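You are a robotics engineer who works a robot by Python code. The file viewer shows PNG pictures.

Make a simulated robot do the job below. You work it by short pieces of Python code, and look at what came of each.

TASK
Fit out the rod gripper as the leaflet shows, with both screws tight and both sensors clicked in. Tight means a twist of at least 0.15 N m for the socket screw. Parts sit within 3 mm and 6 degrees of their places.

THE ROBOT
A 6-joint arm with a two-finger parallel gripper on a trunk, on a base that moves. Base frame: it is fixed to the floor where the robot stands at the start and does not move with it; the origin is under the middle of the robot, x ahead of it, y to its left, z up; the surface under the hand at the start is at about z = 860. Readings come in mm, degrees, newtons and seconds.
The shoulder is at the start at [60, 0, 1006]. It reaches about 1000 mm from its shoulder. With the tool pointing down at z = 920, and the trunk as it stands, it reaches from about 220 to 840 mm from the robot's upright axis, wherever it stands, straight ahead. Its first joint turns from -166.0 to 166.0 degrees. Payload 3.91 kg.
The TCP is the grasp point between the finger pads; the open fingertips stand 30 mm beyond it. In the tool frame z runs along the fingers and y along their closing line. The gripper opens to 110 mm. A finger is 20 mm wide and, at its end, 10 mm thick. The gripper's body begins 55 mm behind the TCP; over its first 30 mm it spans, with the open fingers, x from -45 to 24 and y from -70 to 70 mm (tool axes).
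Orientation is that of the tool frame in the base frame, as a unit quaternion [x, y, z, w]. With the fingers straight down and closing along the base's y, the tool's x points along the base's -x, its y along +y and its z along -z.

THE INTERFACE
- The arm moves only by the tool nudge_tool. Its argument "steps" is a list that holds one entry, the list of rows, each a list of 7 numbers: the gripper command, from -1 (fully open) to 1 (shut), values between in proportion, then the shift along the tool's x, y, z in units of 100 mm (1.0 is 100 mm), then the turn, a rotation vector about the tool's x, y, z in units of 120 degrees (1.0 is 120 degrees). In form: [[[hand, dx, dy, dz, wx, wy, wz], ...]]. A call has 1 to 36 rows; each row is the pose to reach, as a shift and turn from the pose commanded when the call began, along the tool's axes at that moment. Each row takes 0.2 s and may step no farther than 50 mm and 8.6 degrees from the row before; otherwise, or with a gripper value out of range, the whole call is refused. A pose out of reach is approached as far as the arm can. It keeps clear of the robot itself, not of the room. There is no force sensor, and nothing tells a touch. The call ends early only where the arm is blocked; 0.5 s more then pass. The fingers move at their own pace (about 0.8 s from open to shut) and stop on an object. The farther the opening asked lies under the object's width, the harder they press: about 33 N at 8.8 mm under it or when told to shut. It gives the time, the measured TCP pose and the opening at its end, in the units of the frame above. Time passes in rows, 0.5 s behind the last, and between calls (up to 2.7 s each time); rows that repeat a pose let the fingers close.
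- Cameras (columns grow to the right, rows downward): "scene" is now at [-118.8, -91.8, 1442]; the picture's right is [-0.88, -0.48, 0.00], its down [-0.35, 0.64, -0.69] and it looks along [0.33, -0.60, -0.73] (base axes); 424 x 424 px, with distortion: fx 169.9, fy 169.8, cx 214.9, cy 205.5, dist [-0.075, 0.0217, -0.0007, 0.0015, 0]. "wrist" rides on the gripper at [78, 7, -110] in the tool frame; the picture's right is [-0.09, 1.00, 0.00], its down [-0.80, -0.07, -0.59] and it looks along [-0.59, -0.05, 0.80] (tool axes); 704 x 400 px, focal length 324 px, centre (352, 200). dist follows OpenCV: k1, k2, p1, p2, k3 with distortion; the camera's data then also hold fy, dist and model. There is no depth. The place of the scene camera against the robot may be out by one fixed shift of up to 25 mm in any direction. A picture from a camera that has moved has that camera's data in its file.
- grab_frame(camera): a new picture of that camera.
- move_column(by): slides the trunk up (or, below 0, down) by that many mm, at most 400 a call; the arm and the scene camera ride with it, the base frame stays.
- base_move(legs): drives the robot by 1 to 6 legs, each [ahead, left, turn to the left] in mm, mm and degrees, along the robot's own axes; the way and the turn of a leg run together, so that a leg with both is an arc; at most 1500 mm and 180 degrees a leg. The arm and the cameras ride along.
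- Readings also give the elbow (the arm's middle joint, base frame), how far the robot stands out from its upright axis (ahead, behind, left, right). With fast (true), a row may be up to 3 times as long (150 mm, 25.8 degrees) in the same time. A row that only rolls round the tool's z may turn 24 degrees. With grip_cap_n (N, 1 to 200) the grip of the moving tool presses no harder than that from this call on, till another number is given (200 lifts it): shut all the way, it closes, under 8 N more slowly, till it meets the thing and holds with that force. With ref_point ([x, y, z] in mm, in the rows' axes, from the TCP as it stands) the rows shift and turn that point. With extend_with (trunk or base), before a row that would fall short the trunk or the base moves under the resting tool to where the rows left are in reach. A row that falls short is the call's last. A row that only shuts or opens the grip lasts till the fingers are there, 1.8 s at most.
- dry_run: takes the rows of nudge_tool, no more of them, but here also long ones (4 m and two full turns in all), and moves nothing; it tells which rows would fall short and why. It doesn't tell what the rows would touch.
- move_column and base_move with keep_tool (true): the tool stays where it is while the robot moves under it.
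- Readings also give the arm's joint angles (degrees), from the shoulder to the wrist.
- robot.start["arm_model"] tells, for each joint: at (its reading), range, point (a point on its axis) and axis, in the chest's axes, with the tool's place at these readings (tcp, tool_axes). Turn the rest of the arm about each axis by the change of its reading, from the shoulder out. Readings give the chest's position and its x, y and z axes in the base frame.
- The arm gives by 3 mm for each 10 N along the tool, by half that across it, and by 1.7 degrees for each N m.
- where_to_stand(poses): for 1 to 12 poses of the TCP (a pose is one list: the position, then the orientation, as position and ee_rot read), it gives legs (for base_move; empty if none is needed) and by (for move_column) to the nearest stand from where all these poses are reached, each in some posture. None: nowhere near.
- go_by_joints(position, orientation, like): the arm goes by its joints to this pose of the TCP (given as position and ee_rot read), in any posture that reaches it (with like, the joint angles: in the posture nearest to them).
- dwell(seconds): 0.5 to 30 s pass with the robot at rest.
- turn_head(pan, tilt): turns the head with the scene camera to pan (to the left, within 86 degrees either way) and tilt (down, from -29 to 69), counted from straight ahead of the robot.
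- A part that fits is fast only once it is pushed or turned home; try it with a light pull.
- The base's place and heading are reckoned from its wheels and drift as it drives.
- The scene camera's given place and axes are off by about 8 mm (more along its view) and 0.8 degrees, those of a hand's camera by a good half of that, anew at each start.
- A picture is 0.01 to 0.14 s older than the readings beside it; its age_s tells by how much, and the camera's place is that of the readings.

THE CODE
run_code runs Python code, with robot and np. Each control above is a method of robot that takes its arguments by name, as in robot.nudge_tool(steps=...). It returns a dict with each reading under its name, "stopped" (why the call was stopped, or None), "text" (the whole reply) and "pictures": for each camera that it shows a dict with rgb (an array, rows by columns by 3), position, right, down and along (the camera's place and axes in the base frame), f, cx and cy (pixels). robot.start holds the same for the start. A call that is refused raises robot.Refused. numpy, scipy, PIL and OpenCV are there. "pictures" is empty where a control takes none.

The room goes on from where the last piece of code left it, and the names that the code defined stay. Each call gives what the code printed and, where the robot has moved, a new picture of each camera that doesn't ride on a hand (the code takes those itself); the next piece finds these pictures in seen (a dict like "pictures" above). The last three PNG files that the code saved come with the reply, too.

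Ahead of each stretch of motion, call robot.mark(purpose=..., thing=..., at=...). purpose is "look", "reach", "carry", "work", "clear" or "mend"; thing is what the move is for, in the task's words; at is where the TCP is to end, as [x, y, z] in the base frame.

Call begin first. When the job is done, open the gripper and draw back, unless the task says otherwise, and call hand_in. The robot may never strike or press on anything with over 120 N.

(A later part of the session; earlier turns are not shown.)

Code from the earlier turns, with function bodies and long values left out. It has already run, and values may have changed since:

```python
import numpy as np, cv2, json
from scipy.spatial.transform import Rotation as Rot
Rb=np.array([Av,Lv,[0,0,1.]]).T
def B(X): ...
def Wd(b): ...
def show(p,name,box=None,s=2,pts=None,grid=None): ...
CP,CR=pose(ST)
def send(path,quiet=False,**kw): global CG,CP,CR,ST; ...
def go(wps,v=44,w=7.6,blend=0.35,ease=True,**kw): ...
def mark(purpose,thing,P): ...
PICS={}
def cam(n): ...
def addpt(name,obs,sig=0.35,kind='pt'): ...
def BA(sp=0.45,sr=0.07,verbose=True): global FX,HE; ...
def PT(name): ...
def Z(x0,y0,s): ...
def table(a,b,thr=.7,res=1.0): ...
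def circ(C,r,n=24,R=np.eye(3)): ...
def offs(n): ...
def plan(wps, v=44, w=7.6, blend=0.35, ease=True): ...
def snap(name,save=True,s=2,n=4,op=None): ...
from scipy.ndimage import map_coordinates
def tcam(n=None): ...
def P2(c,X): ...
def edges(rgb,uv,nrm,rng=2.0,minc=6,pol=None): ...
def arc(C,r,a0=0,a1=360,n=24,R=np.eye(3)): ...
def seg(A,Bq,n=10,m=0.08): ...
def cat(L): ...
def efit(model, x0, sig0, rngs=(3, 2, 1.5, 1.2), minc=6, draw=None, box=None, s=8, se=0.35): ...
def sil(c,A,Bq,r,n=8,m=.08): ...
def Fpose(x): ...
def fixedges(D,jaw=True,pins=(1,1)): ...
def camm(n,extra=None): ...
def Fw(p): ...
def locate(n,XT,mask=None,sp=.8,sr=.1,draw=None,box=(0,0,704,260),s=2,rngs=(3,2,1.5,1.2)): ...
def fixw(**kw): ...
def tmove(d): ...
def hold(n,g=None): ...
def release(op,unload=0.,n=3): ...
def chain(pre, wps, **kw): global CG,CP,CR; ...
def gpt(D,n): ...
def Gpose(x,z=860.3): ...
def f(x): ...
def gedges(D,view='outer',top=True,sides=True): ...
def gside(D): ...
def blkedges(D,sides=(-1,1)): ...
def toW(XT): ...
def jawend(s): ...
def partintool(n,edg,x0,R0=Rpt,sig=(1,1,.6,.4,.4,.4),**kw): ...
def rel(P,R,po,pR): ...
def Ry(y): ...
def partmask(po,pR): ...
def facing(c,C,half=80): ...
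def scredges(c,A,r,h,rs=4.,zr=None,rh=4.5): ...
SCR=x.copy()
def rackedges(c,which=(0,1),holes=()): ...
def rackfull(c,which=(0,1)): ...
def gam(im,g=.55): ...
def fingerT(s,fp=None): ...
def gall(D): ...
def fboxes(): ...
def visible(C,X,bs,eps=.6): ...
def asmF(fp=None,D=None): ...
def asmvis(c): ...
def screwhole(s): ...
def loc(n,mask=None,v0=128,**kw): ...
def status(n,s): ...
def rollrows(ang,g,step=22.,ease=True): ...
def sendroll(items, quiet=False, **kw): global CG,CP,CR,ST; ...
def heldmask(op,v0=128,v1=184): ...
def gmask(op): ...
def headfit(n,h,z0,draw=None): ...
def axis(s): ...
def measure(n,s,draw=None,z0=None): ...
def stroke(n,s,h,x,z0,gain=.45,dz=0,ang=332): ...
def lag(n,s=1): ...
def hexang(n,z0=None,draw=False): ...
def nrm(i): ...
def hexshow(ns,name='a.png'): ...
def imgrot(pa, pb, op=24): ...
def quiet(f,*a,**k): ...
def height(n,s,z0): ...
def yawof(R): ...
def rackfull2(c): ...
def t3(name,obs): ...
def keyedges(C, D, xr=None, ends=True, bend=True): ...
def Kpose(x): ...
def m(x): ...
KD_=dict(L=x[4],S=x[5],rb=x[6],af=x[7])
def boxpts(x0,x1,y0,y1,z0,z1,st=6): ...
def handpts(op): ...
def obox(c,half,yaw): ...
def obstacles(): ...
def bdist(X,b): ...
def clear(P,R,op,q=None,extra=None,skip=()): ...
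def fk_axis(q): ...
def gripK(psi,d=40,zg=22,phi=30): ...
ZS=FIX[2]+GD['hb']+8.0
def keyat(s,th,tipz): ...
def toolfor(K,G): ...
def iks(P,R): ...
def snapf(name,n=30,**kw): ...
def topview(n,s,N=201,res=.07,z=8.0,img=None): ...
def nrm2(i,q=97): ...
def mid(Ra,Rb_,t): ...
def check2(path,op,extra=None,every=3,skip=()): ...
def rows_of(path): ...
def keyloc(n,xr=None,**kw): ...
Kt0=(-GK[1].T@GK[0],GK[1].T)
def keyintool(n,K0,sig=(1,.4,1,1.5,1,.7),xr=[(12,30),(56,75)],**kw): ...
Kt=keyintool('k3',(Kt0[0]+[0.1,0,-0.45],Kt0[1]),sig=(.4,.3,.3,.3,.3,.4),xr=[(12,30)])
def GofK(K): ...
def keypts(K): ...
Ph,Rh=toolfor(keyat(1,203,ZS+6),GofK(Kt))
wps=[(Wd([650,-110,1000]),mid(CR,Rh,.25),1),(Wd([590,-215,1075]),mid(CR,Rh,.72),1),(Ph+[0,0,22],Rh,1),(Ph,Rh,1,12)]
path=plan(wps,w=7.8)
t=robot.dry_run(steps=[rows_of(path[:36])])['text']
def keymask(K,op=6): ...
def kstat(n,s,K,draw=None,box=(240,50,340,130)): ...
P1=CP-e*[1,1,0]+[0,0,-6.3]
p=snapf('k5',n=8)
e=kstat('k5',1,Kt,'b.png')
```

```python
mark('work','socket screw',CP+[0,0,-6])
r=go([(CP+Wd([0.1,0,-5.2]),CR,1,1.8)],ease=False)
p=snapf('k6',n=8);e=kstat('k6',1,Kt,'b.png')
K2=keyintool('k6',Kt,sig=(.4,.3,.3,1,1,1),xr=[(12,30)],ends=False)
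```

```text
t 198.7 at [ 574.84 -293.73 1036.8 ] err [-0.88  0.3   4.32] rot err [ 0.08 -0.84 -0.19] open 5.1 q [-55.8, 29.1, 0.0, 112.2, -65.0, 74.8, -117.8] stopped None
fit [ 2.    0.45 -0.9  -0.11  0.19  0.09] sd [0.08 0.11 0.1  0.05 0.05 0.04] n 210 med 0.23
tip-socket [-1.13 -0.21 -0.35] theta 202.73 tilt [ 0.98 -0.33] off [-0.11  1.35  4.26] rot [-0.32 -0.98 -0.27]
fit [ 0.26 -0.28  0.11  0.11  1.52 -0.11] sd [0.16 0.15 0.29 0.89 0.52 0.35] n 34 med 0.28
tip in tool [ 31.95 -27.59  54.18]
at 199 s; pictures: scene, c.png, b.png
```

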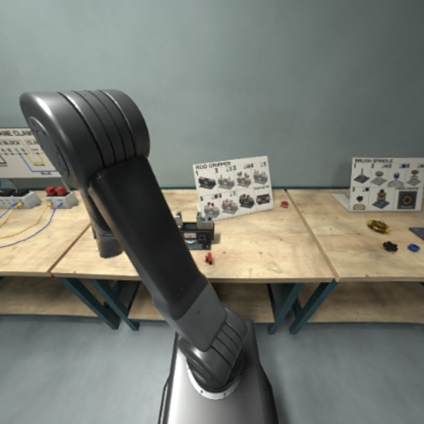

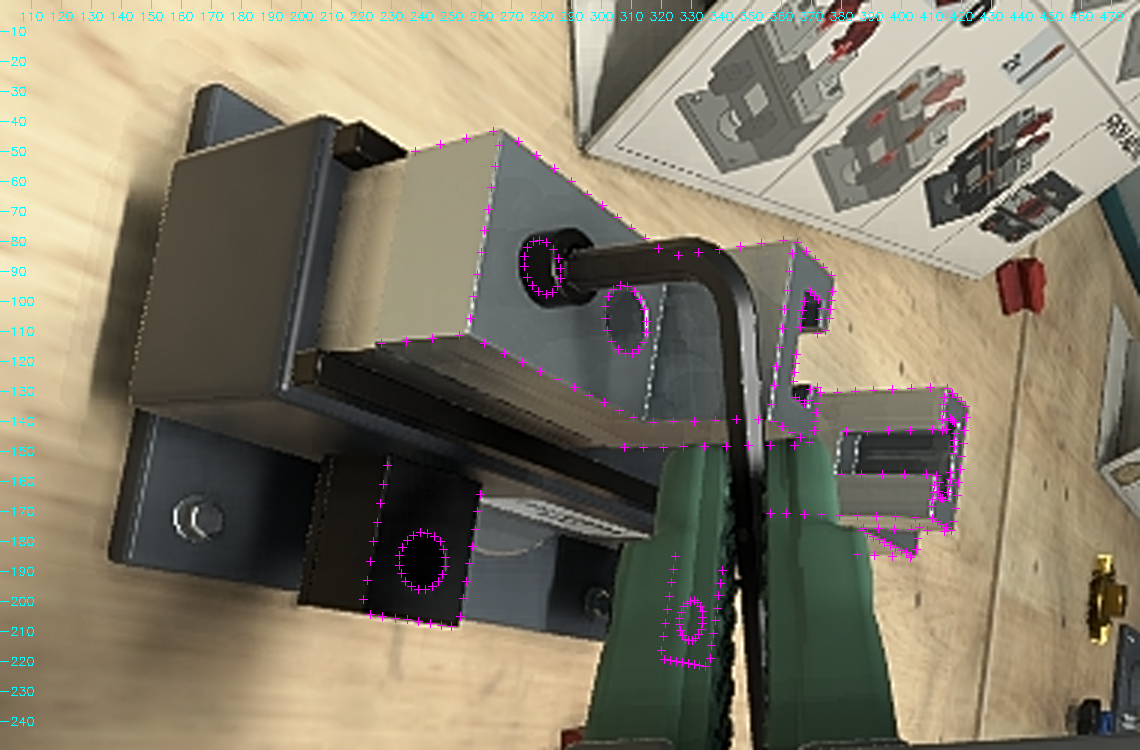

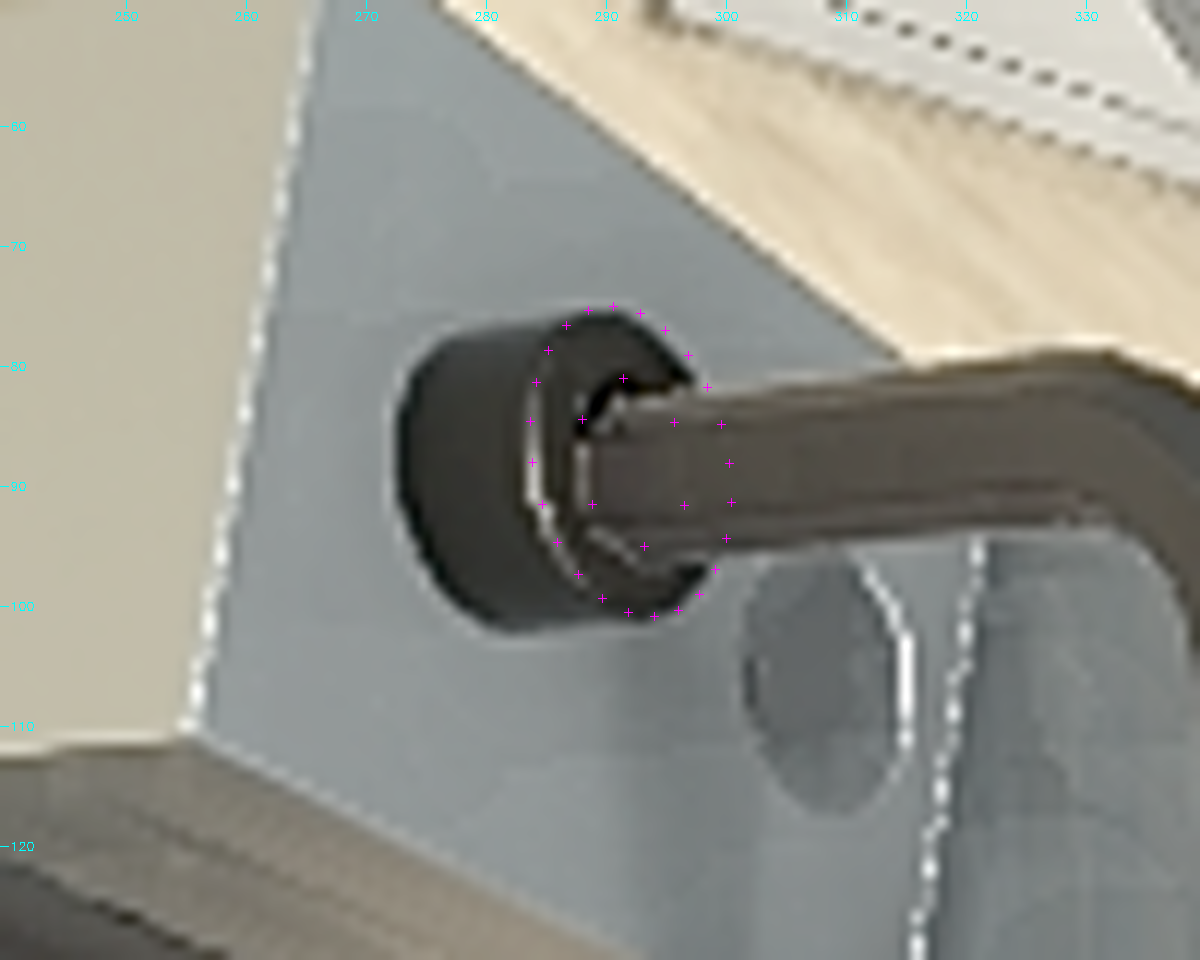

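```python
P1=CP+Wd([1.0,0.25,1.0])
r=send([(CP+Wd([0.3,0.1,1.0]),CR,1.0),(P1,CR,1.0),(P1,CR,1.0)])
p=snapf('k7',n=8);e=kstat('k7',1,Kt,'b.png')
```

```text
t 199.4 at [ 574.92 -293.67 1036.7 ] err [-1.8   0.11  3.22] rot err [ 0.07 -0.8  -0.34] open 5.1 q [-55.8, 29.1, 0.0, 112.1, -64.9, 74.8, -117.9] stopped None
fit [ 1.96  0.31 -0.96 -0.12  0.18  0.09] sd [0.08 0.11 0.1  0.05 0.05 0.04] n 214 med 0.2
tip-socket [-1.1  -0.23 -0.4 ] theta 202.71 tilt [ 0.99 -0.32] off [-1.08  1.11  3.2 ] rot [-0.32 -0.99 -0.29]
at 199 s; pictures: scene, c.png, b.png
```

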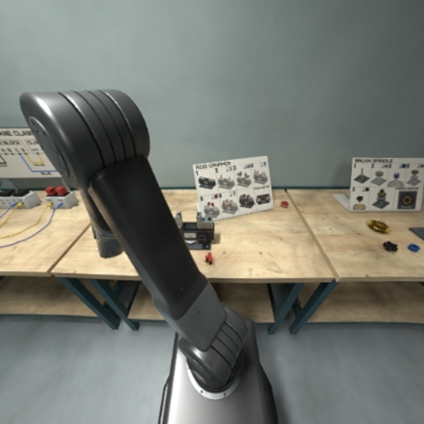

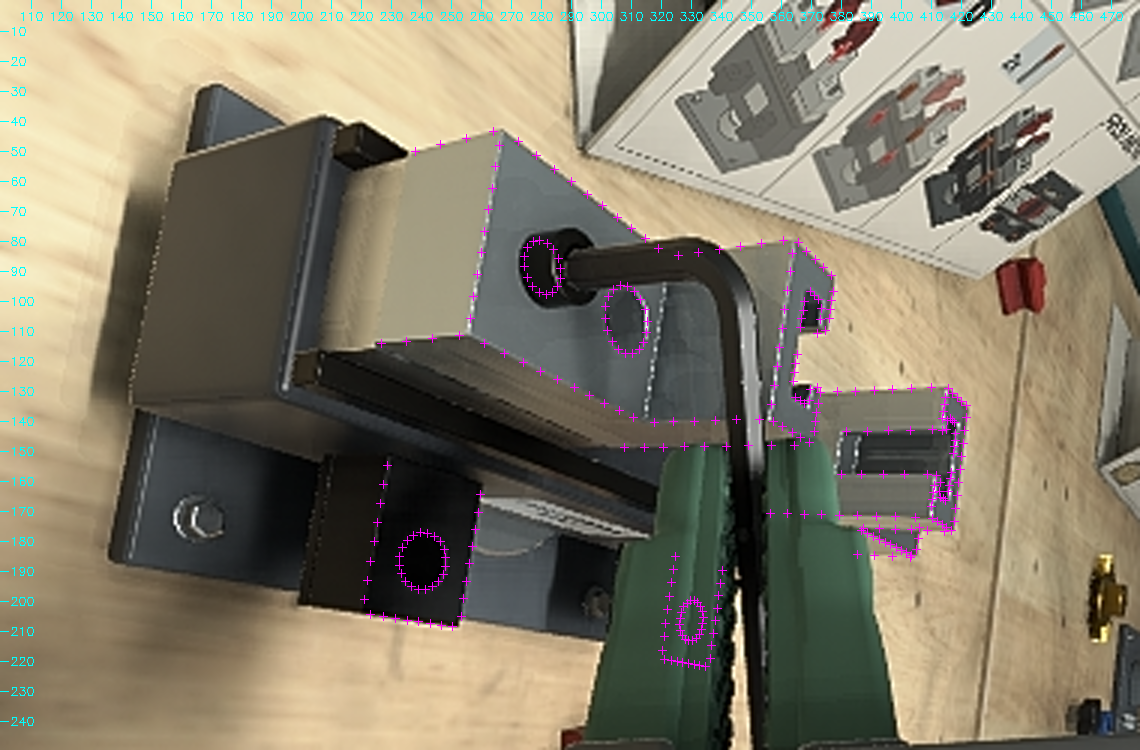

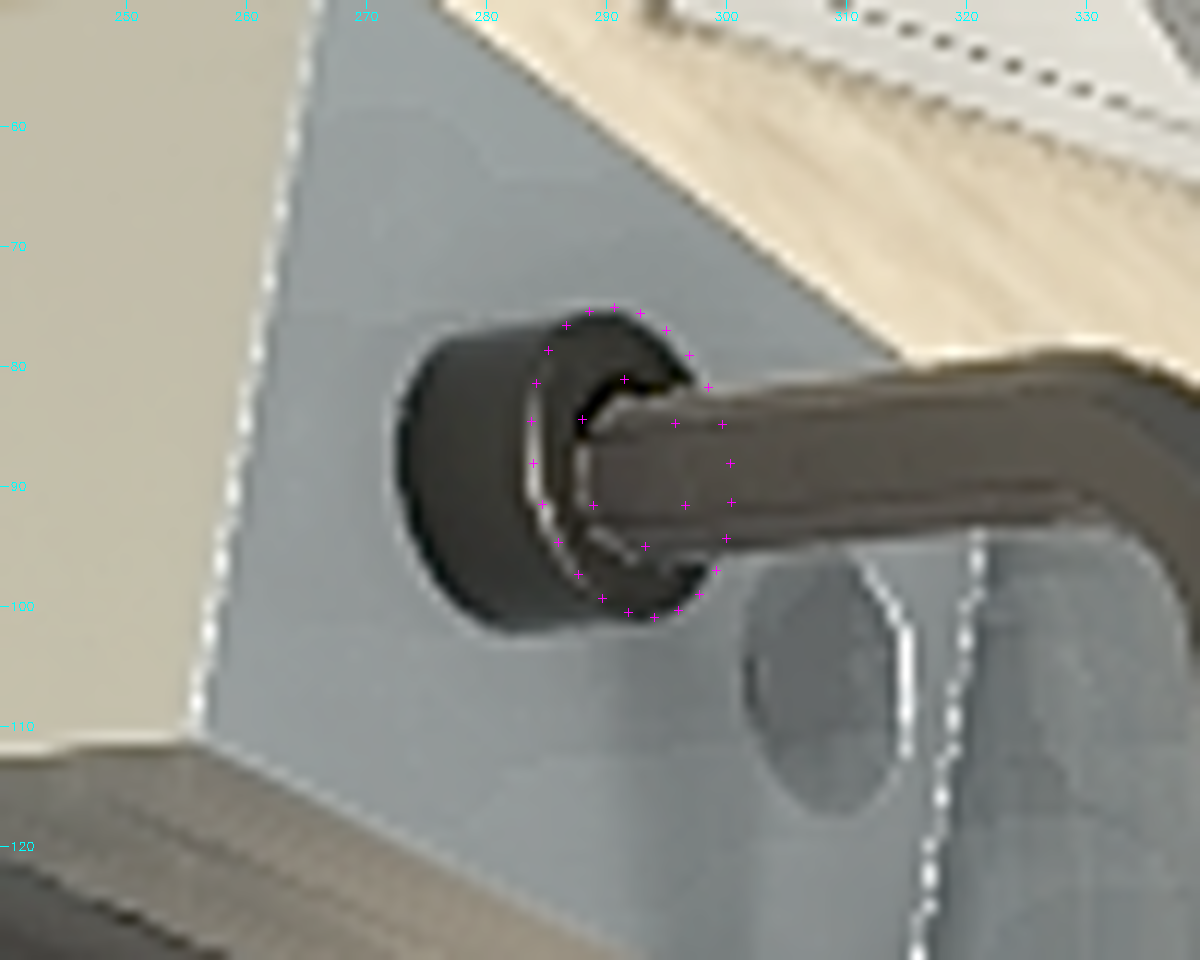

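```python
P1=CP+Wd([1.0,0.1,0.4])
r=send([(P1,CR,1.0),(P1,CR,1.0)])
p=snapf('k8',n=8);e=kstat('k8',1,Kt,'b.png')
```

```text
t 199.9 at [ 575.63 -293.12 1035.6 ] err [-2.09  0.56  1.72] rot err [ 0.05 -0.28 -0.3 ] open 5.1 q [-55.6, 29.1, 0.0, 111.8, -64.7, 74.7, -118.5] stopped None
fit [ 0.77 -0.43 -0.45 -0.17  0.17  0.04] sd [0.08 0.11 0.1  0.05 0.05 0.04] n 216 med 0.22
tip-socket [-0.02 -0.32 -0.79] theta 202.68 tilt [ 0.46 -0.3 ] off [-0.6   0.92  2.89] rot [-0.3  -0.46 -0.32]
at 200 s; pictures: scene, c.png, b.png
```

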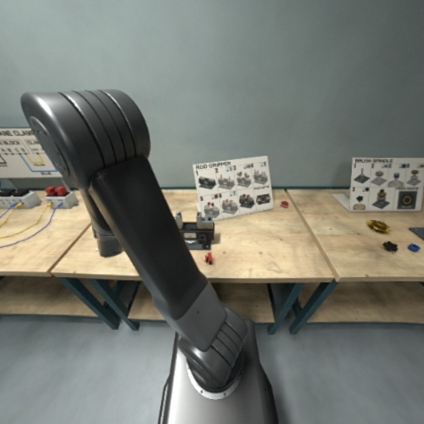

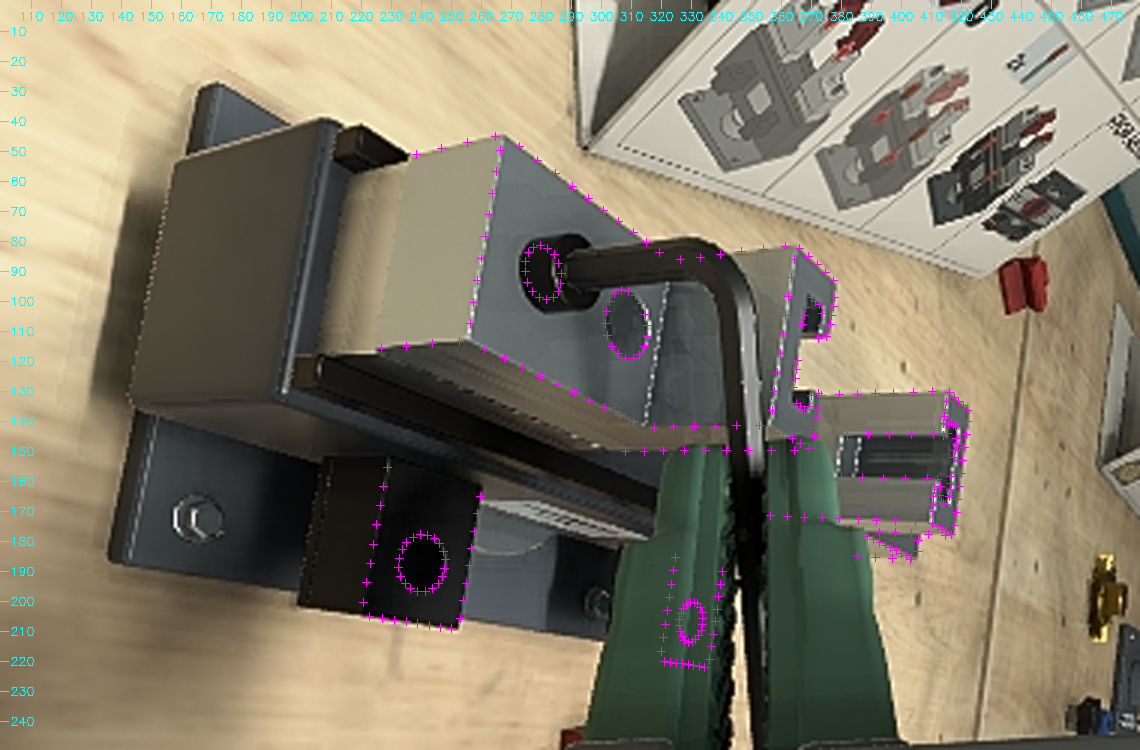

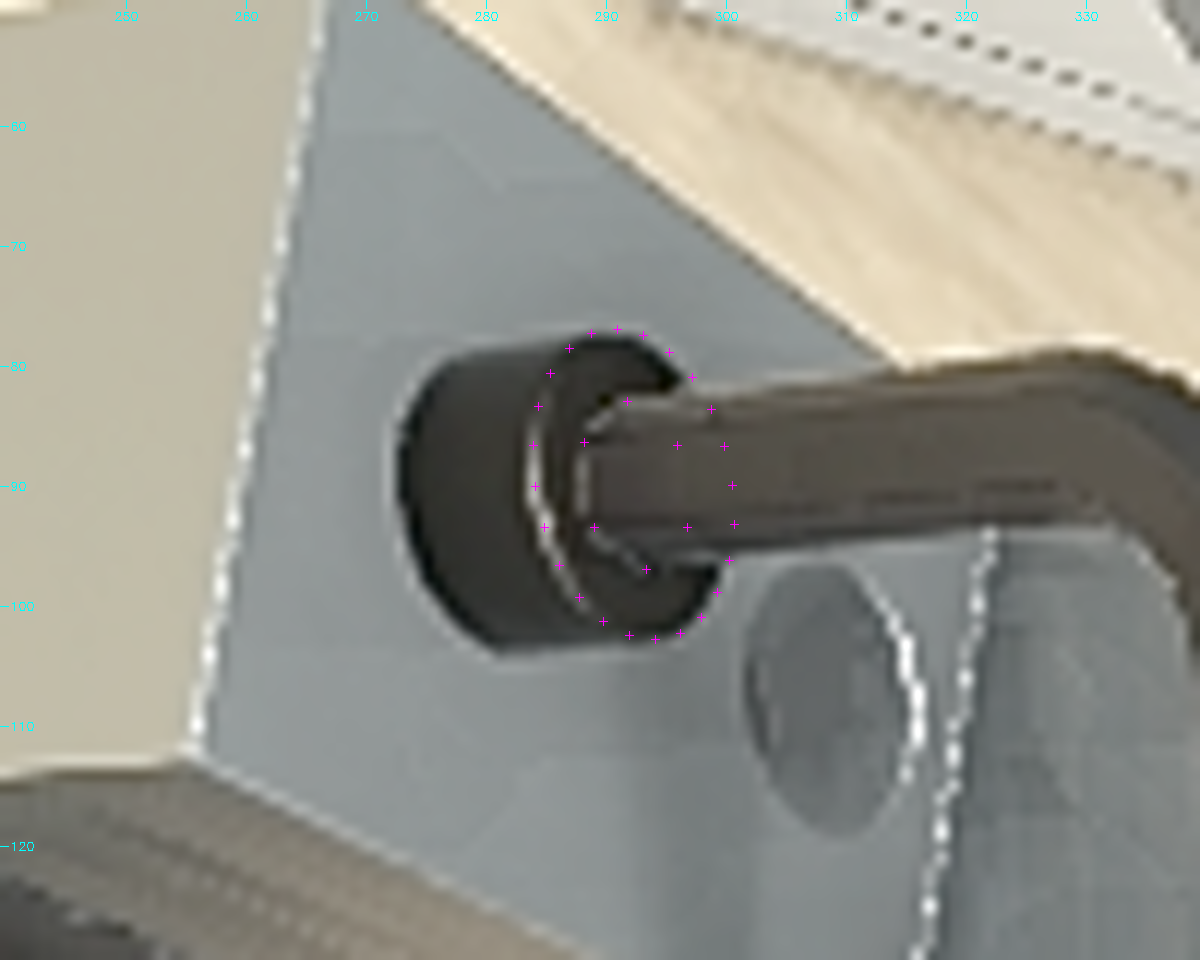

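```python
r=go([(CP+Wd([0,0.1,-3.5]),CR,1,1.3)],ease=False)
p=snapf('k9',n=8);e=kstat('k9',1,Kt,'b.png')
K2=keyintool('k9',Kt,sig=(.4,.3,.3,1,1,1),xr=[(12,30)],ends=False)
```

```text
t 200.8 at [ 576.73 -292.9  1033.2 ] err [-0.99  0.68  2.82] rot err [-0.09 -0.42  0.1 ] open 5.2 q [-55.5, 29.4, 0.0, 112.2, -65.1, 74.3, -118.1] stopped None
fit [ 0.51  0.53 -0.42 -0.12  0.08 -0.05] sd [0.07 0.11 0.09 0.05 0.05 0.03] n 216 med 0.23
tip-socket [-0.07 -0.39 -4.08] theta 202.91 tilt [ 0.45 -0.45] off [-0.65  0.66  3.11] rot [-0.45 -0.45 -0.09]
fit [ 0.35 -0.18  0.09  0.55  1.83 -0.48] sd [0.16 0.15 0.29 0.89 0.51 0.35] n 32 med 0.21
tip in tool [ 31.64 -27.48  54.58]
at 201 s; pictures: scene, c.png, b.png
```

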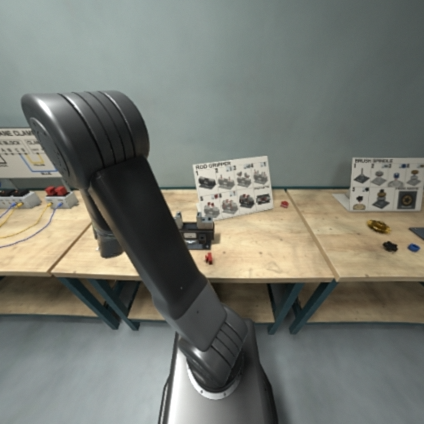

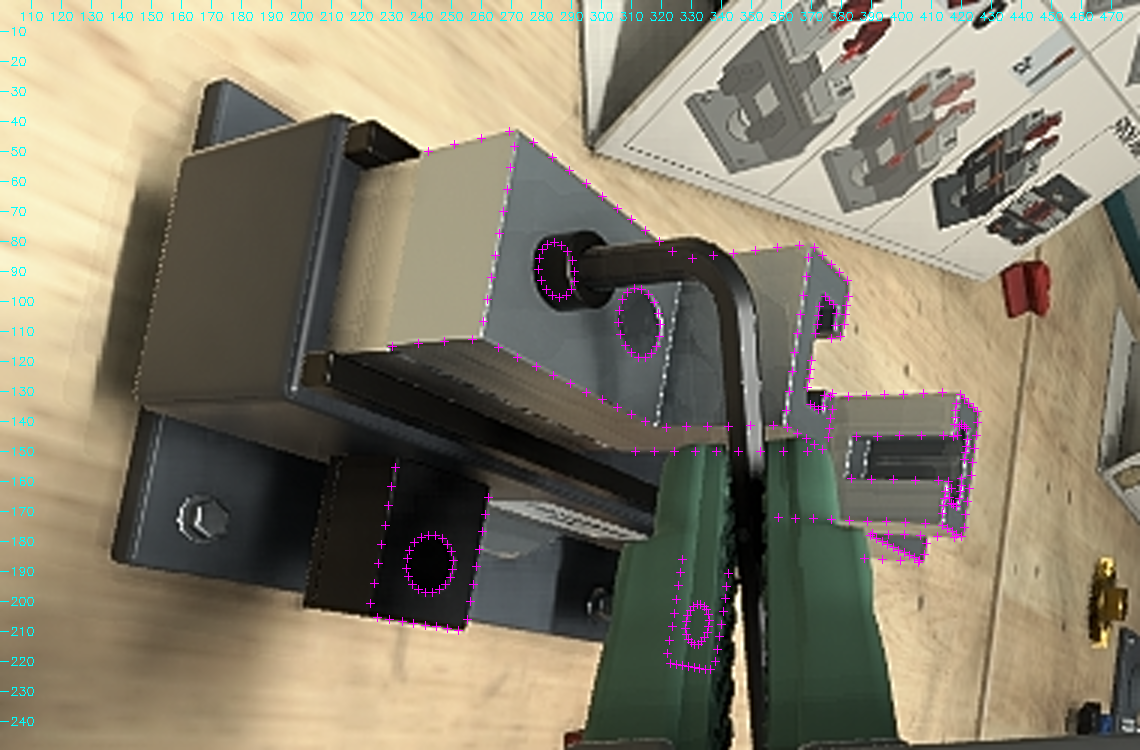

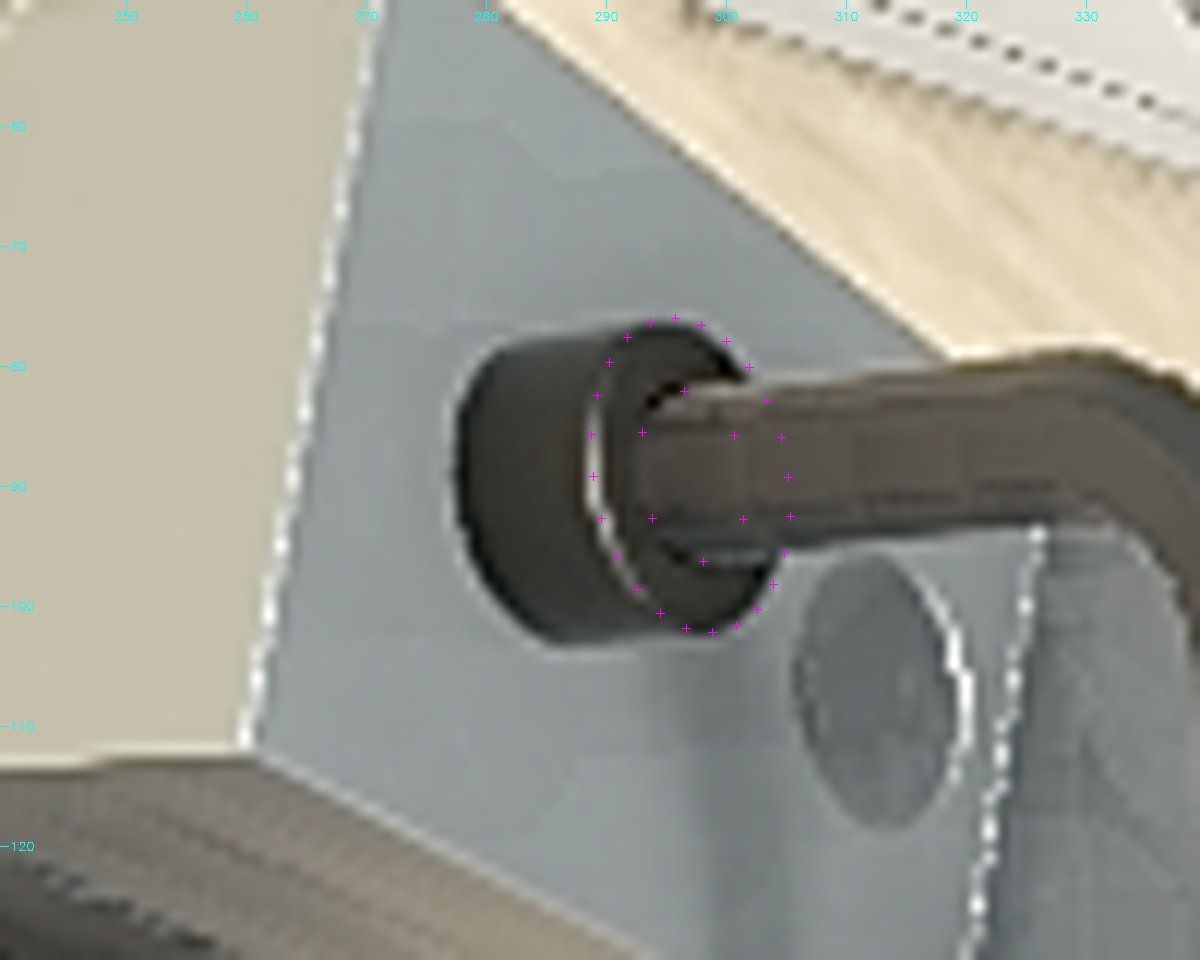

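```python
def turnkey(ang,dz=0.,step=2.5,K=None):
    K=K or Kt;tip=CP+CR@(K[0]+K[1]@[0,KD_['S'],0]);n=max(1,int(np.ceil(abs(ang)/step)));path=[]
    for k in range(1,n+1):
        Q=Rot.from_euler('z',-ang*k/n,degrees=True).as_matrix()
        path.append((tip+Q@(CP-tip)+[0,0,dz*min(1,2*k/n)],Q@CR,1.0))
    return send(path)
def klook(n,s):
    p=snapf(n,n=6);e=kstat(n,s,Kt,'b.png')
    K2=keyintool(n,Kt,sig=(1,.4,.6,3,3,2),xr=[(12,30)],ends=False)
    import os
    if os.path.exists('c.png'): os.remove('c.png')
    return e,K2
r=turnkey(10,dz=-0.6)
e,K2=klook('k10',1)
```

```text
t 202.0 at [ 575.88 -284.6  1032.8 ] err [-2.49 -0.1   3.02] rot err [-0.13  0.03 -0.02] open 5.2 q [-56.1, 33.1, 0.0, 104.9, -56.8, 81.9, -118.1] stopped None
fit [ 2.34 -0.62  0.66 -0.25  0.21  0.07] sd [0.07 0.1  0.1  0.04 0.04 0.03] n 240 med 0.2
tip-socket [-0.2  -0.32 -4.99] theta 192.87 tilt [-0.01 -0.55] off [-0.41  0.84  3.13] rot [-0.55  0.01 -0.13]
fit [ 0.34 -0.43  0.16 -3.08  2.55 -0.65] sd [0.26 0.16 0.57 1.66 0.74 0.49] n 32 med 0.31
tip in tool [ 32.03 -28.63  53.4 ]
at 202 s; pictures: scene, b.png
```

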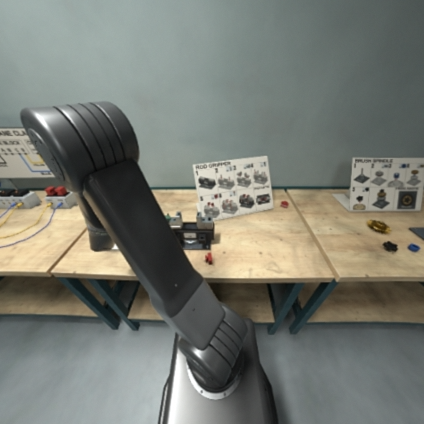

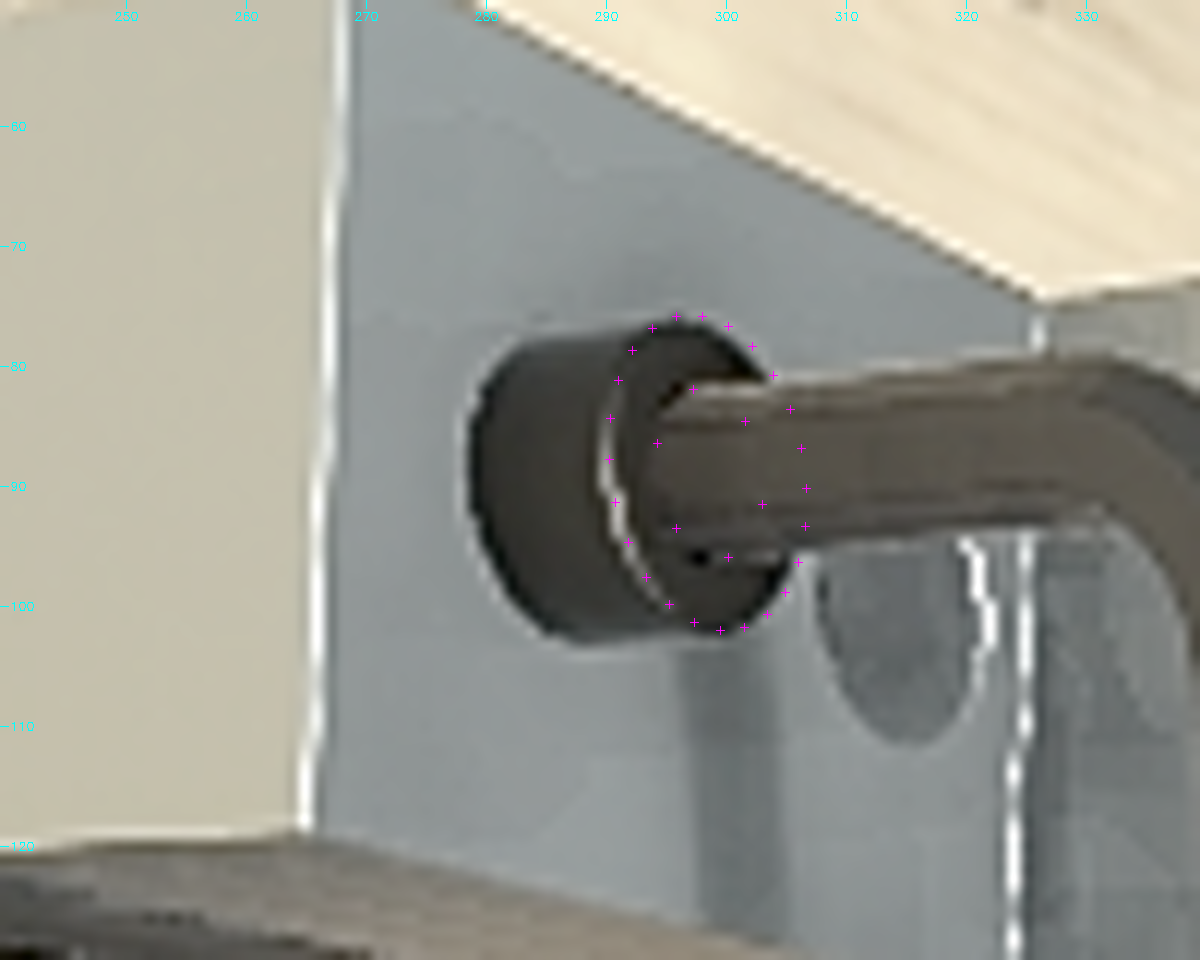

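```python
r=turnkey(10)
e,K2=klook('k11',1)
```

```text
t 203.2 at [ 579.65 -275.74 1033.5 ] err [-0.94 -0.09  3.72] rot err [-0.47 -0.23  0.24] open 5.6 q [-55.6, 36.7, 0.0, 97.9, -50.3, 89.2, -117.2] stopped None
fit [ 2.02 -0.09 -1.61 -0.12  0.28  0.05] sd [0.08 0.1  0.1  0.04 0.04 0.03] n 240 med 0.25
tip-socket [-0.05 -0.65 -5.09] theta 183.25 tilt [-0.12 -0.81] off [-0.26  0.37  2.97] rot [-0.81  0.13  0.25]
fit [ 0.32 -0.19  0.25 -1.73  1.39 -0.87] sd [0.27 0.19 0.57 1.83 0.8  0.57] n 31 med 0.33
tip in tool [ 31.87 -28.53  53.49]
at 203 s; pictures: scene, b.png
```

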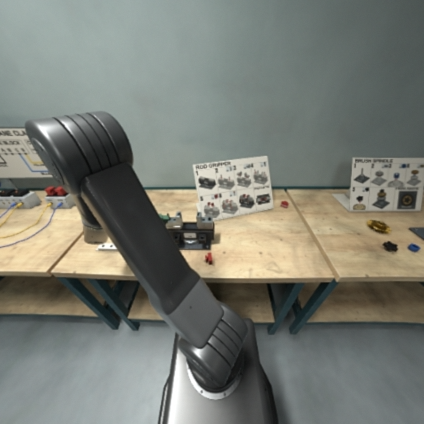

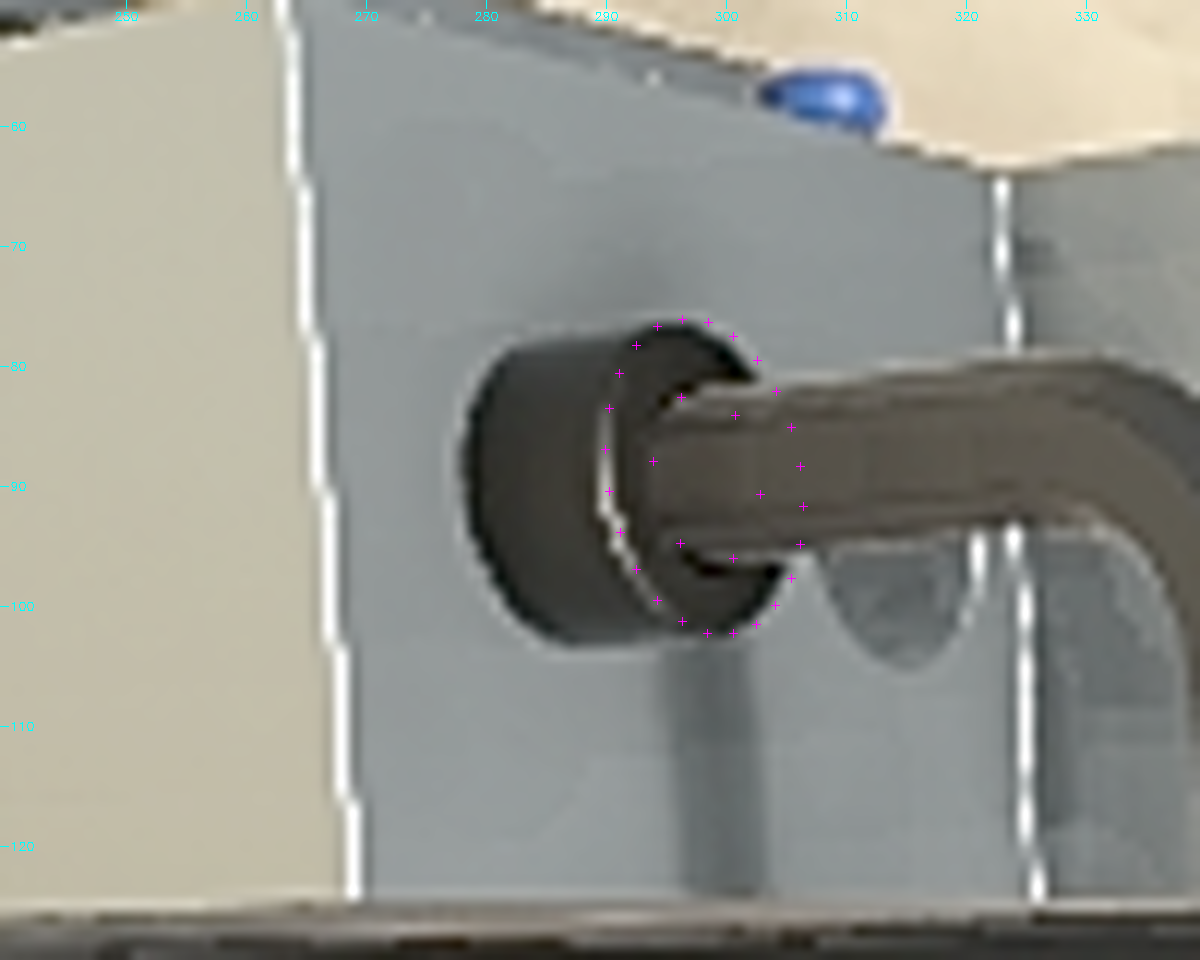

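```python
r=turnkey(8,step=2)
e,K2=klook('k12',1)
```

```text
t 204.2 at [ 581.21 -268.6  1032.3 ] err [-2.24  0.34  2.52] rot err [-0.36  0.12  0.42] open 5.6 q [-54.7, 39.5, 0.0, 92.0, -45.4, 95.1, -116.1] stopped None
fit [ 1.19 -0.55 -1.09 -0.11  0.28  0.05] sd [0.09 0.09 0.1  0.04 0.04 0.03] n 214 med 0.2
tip-socket [-0.24 -0.91 -5.11] theta 175.3 tilt [-0.26 -0.77] off [-0.41  0.06  2.98] rot [-0.77  0.26  0.3 ]
fit [ 0.21 -0.16  0.13  2.69  0.92 -0.34] sd [0.25 0.18 0.57 1.78 0.62 0.5 ] n 28 med 0.16
tip in tool [ 31.44 -27.05  55.05]
at 204 s; pictures: scene, b.png
```

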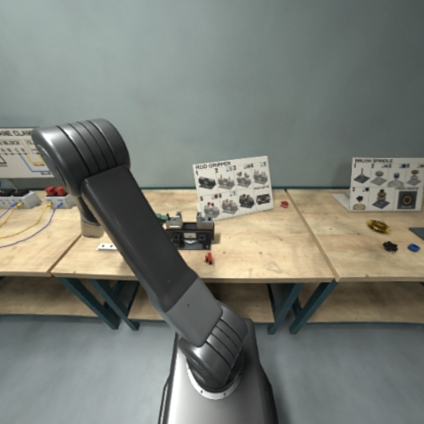

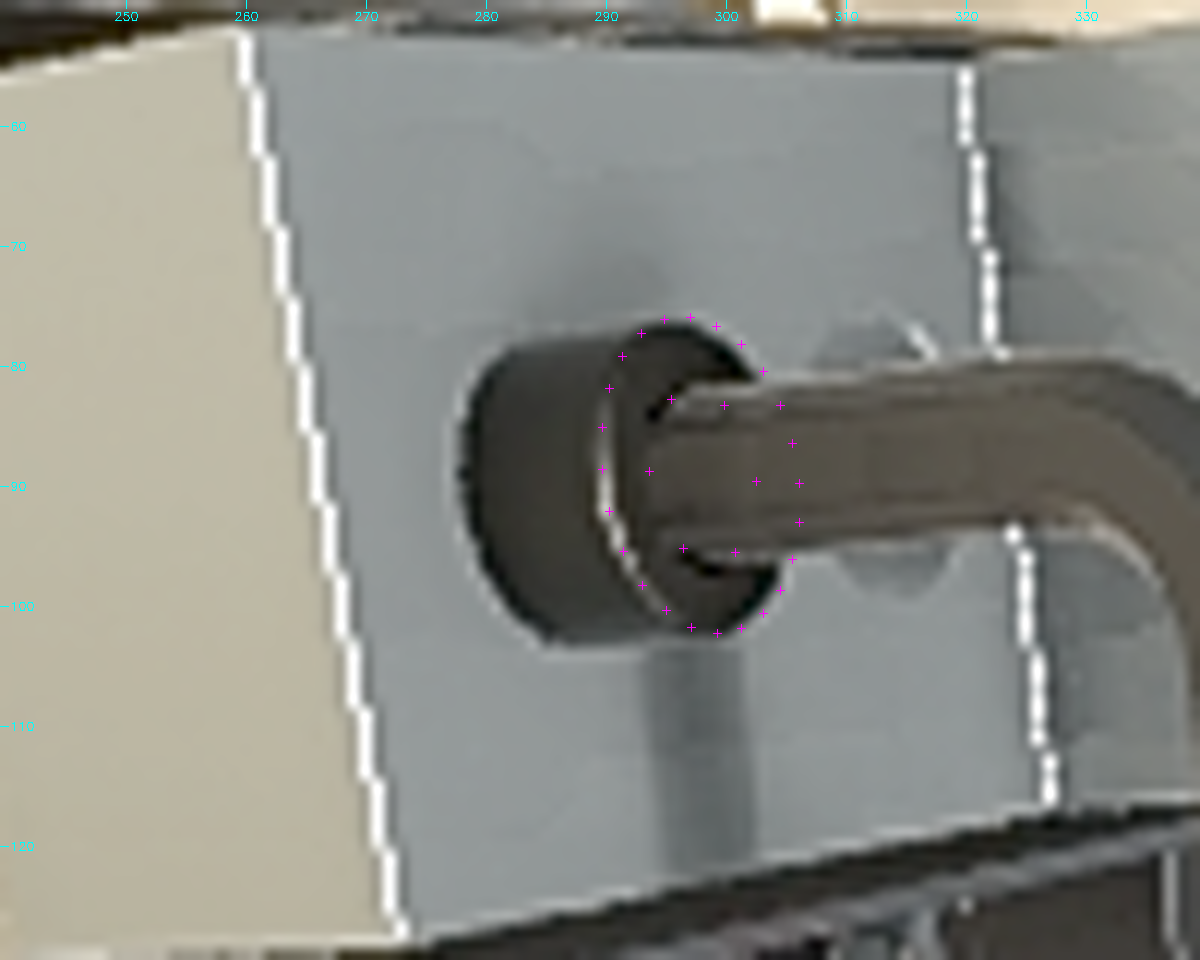

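```python
r=turnkey(12,step=2.4)
e,K2=klook('k13',1)
```

```text
t 205.6 at [ 586.84 -260.34 1033.4 ] err [-2.58 -0.55  3.62] rot err [-0.27  0.08  0.38] open 5.6 q [-52.5, 43.5, 0.0, 83.4, -38.8, 103.5, -113.5] stopped None
fit [ 2.7  -0.56 -0.72 -0.13  0.26 -0.09] sd [0.1  0.08 0.11 0.04 0.04 0.02] n 235 med 0.25
tip-socket [-0.38 -0.82 -5.02] theta 163.37 tilt [-0.43 -0.61] off [-0.5   0.    3.13] rot [-0.61  0.43  0.37]
fit [ 0.36  0.02  0.11  2.17  0.51 -0.79] sd [0.25 0.14 0.56 1.64 0.6  0.49] n 31 med 0.23
tip in tool [ 31.48 -27.44  54.64]
at 206 s; pictures: scene, b.png
```

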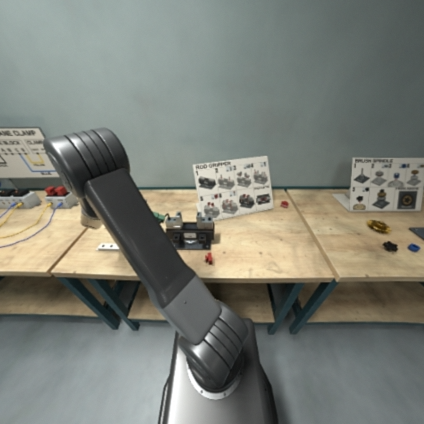

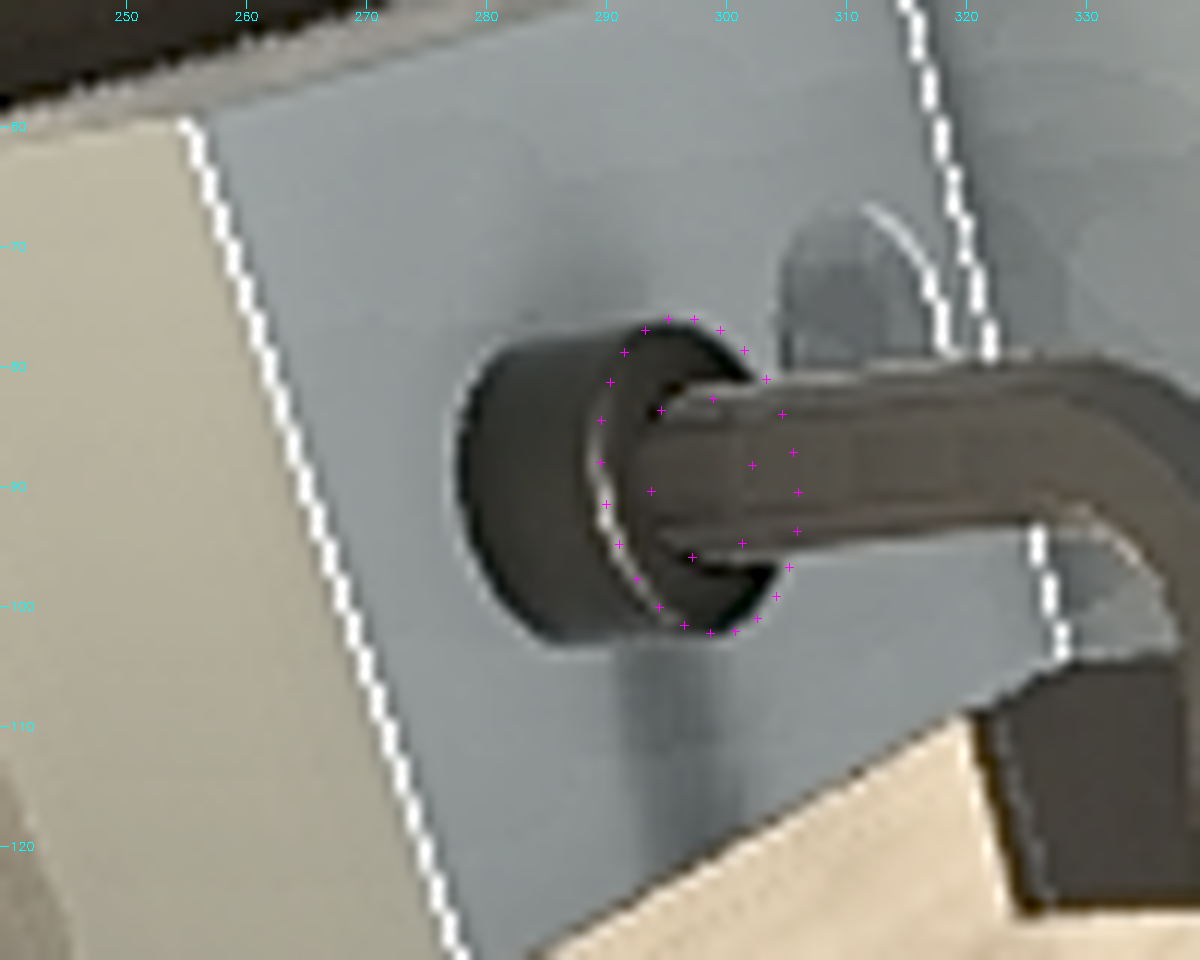

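```python
def topat(n,A,N=201,res=.07):
    c=cam(n);t=(np.arange(N)-N//2)*res;a,b=np.meshgrid(t,t)
    X=A+np.stack([-b,-a,0*a],-1)@Rb.T
    g=(PICS[n].get('f32',PICS[n]['rgb']).astype(float)).mean(2)
    uv=P2(c,X);return map_coordinates(g,[uv[...,1],uv[...,0]],order=3)
A1=Wd([SCR[0],SCR[1],SCR[4]-.2]);A2=Wd([SCR[2],SCR[3],SCR[4]-.2])
ims=[nrm2(topat(n,A)) for n,A in (('pin2b',A1),('pin1c',A1),('s1a',A1),('pin2b',A2))]
ims2=[nrm2(topview(n,1)) for n in ('k4','k9','k11','k13')]
show(np.vstack([np.hstack(ims),np.hstack(ims2)])[...,None].repeat(3,2),'a.png',s=2)
im=np.hstack([np.clip(PICS[n]['f32'][72:106,272:312]*3.2,0,255) for n in ('k9','k10','k11','k12','k13')]);show(im,'b.png',s=8)
```

```text
at 206 s; pictures: a.png, b.png
```

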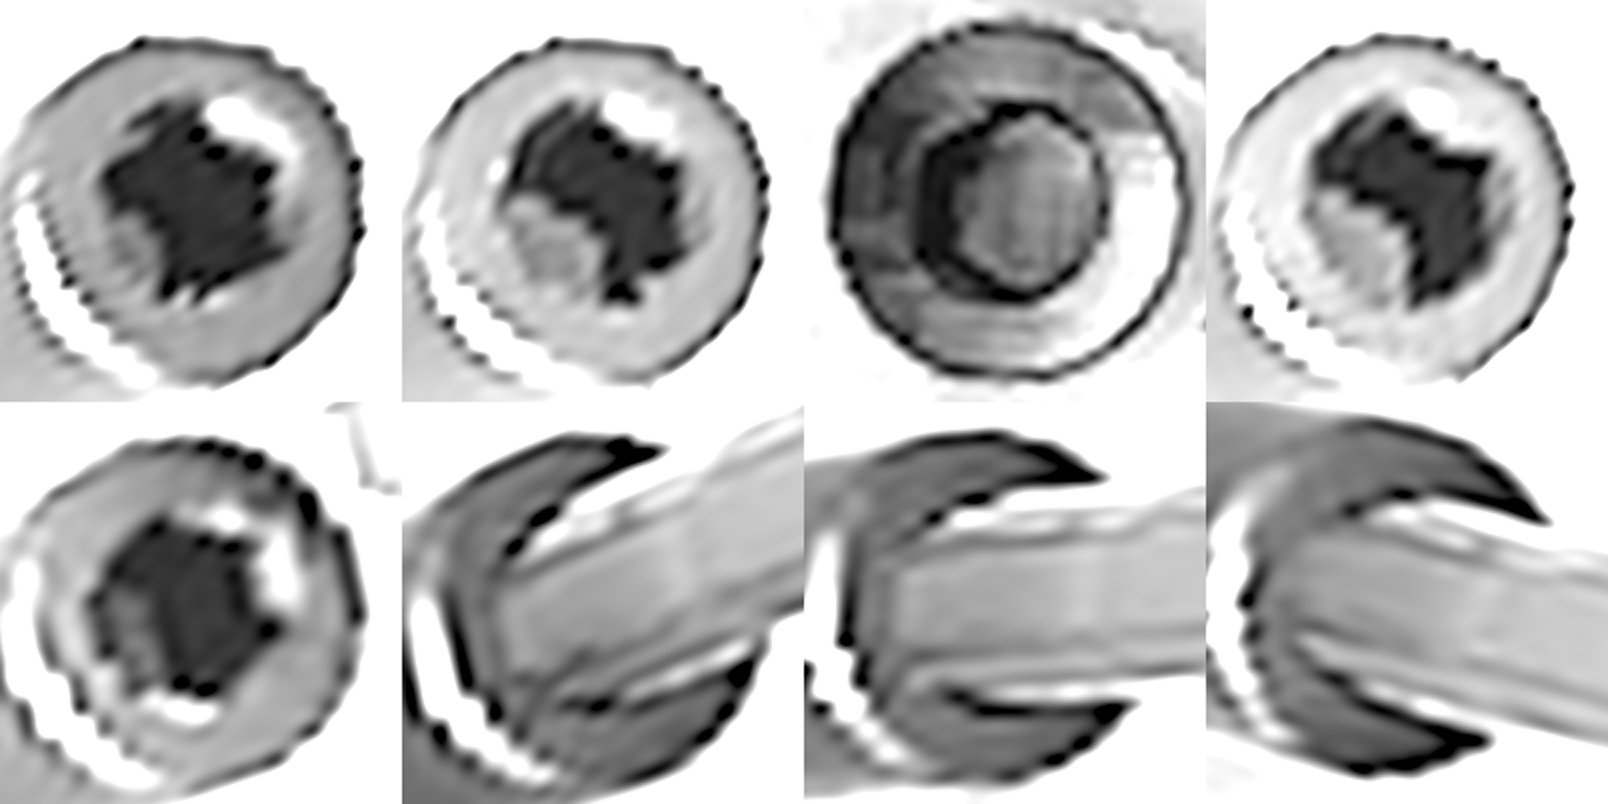

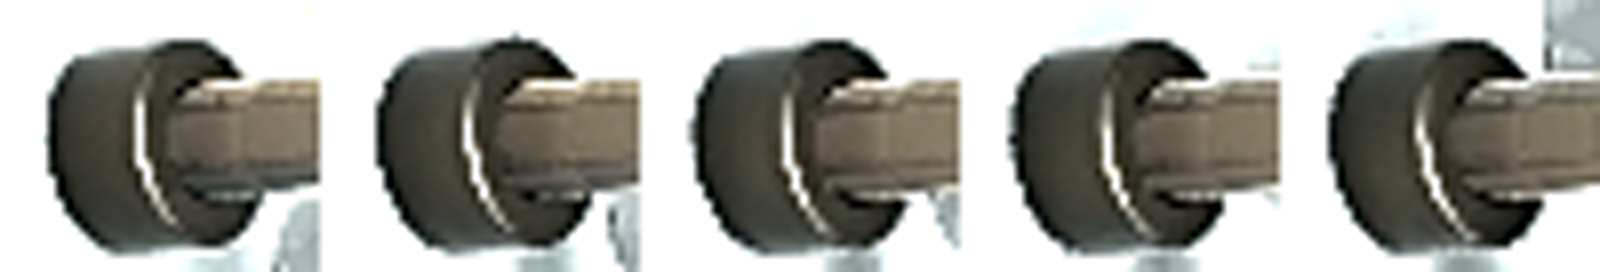

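```python
r=turnkey(10,step=2.5)
e,K2=klook('k14',1)
r=turnkey(-7,step=3.5)
e,K2=klook('k15',1)
r=turnkey(3,step=1.5)
e,K2=klook('k16',1)
```

```text
t 206.7 at [ 593.29 -253.97 1033.1 ] err [-2.47 -0.73  3.32] rot err [-0.17  0.31  0.19] open 5.6 q [-50.2, 46.9, 0.0, 76.0, -33.3, 110.6, -110.7] stopped None
fit [ 2.   -0.78  0.01  0.15  0.24  0.05] sd [0.11 0.08 0.11 0.04 0.04 0.03] n 184 med 0.23
tip-socket [-0.82 -0.68 -5.  ] theta 153.19 tilt [-0.74 -0.47] off [-0.62  0.18  3.32] rot [-0.47  0.75  0.2 ]
fit [ 0.25  0.04 -0.2   0.14 -0.27 -0.25] sd [0.24 0.14 0.56 1.62 0.65 0.47] n 33 med 0.24
tip in tool [ 32.23 -27.98  52.89]
t 207.4 at [ 588.69 -257.01 1032.8 ] err [-2.5   0.69  3.02] rot err [ 0.03  0.03 -0.25] open 5.6 q [-51.7, 44.8, 0.0, 80.6, -36.7, 105.9, -112.5] stopped None
fit [ 1.99 -0.39  0.51 -0.05  0.27 -0.02] sd [0.1  0.08 0.11 0.04 0.04 0.03] n 231 med 0.21
tip-socket [-0.59 -0.36 -5.36] theta 159.59 tilt [-0.34 -0.39] off [-0.31  0.84  2.83] rot [-0.39  0.34 -0.41]
fit [ 0.44 -0.02  0.16  2.45  0.84 -0.51] sd [0.24 0.14 0.56 1.64 0.6  0.45] n 33 med 0.19
tip in tool [ 31.62 -27.11  54.96]
t 208.1 at [ 591.52 -256.09 1032.5 ] err [-1.56 -0.37  2.72] rot err [-0.19  0.41 -0.17] open 5.6 q [-51.1, 45.7, 0.0, 78.4, -35.1, 108.2, -111.9] stopped None
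fit [ 1.28 -0.11 -1.77 -0.03  0.27  0.24] sd [0.1  0.08 0.11 0.04 0.04 0.03] n 211 med 0.23
tip-socket [-0.61 -0.17 -5.24] theta 156.82 tilt [-0.73 -0.53] off [-0.17  0.97  3.08] rot [-0.53  0.73 -0.18]
fit [ 0.16 -0.18 -0.06  0.15  0.09  0.43] sd [0.24 0.17 0.57 1.75 0.76 0.48] n 31 med 0.28
tip in tool [ 32.51 -27.66  53.15]
at 208 s; pictures: scene, b.png
```

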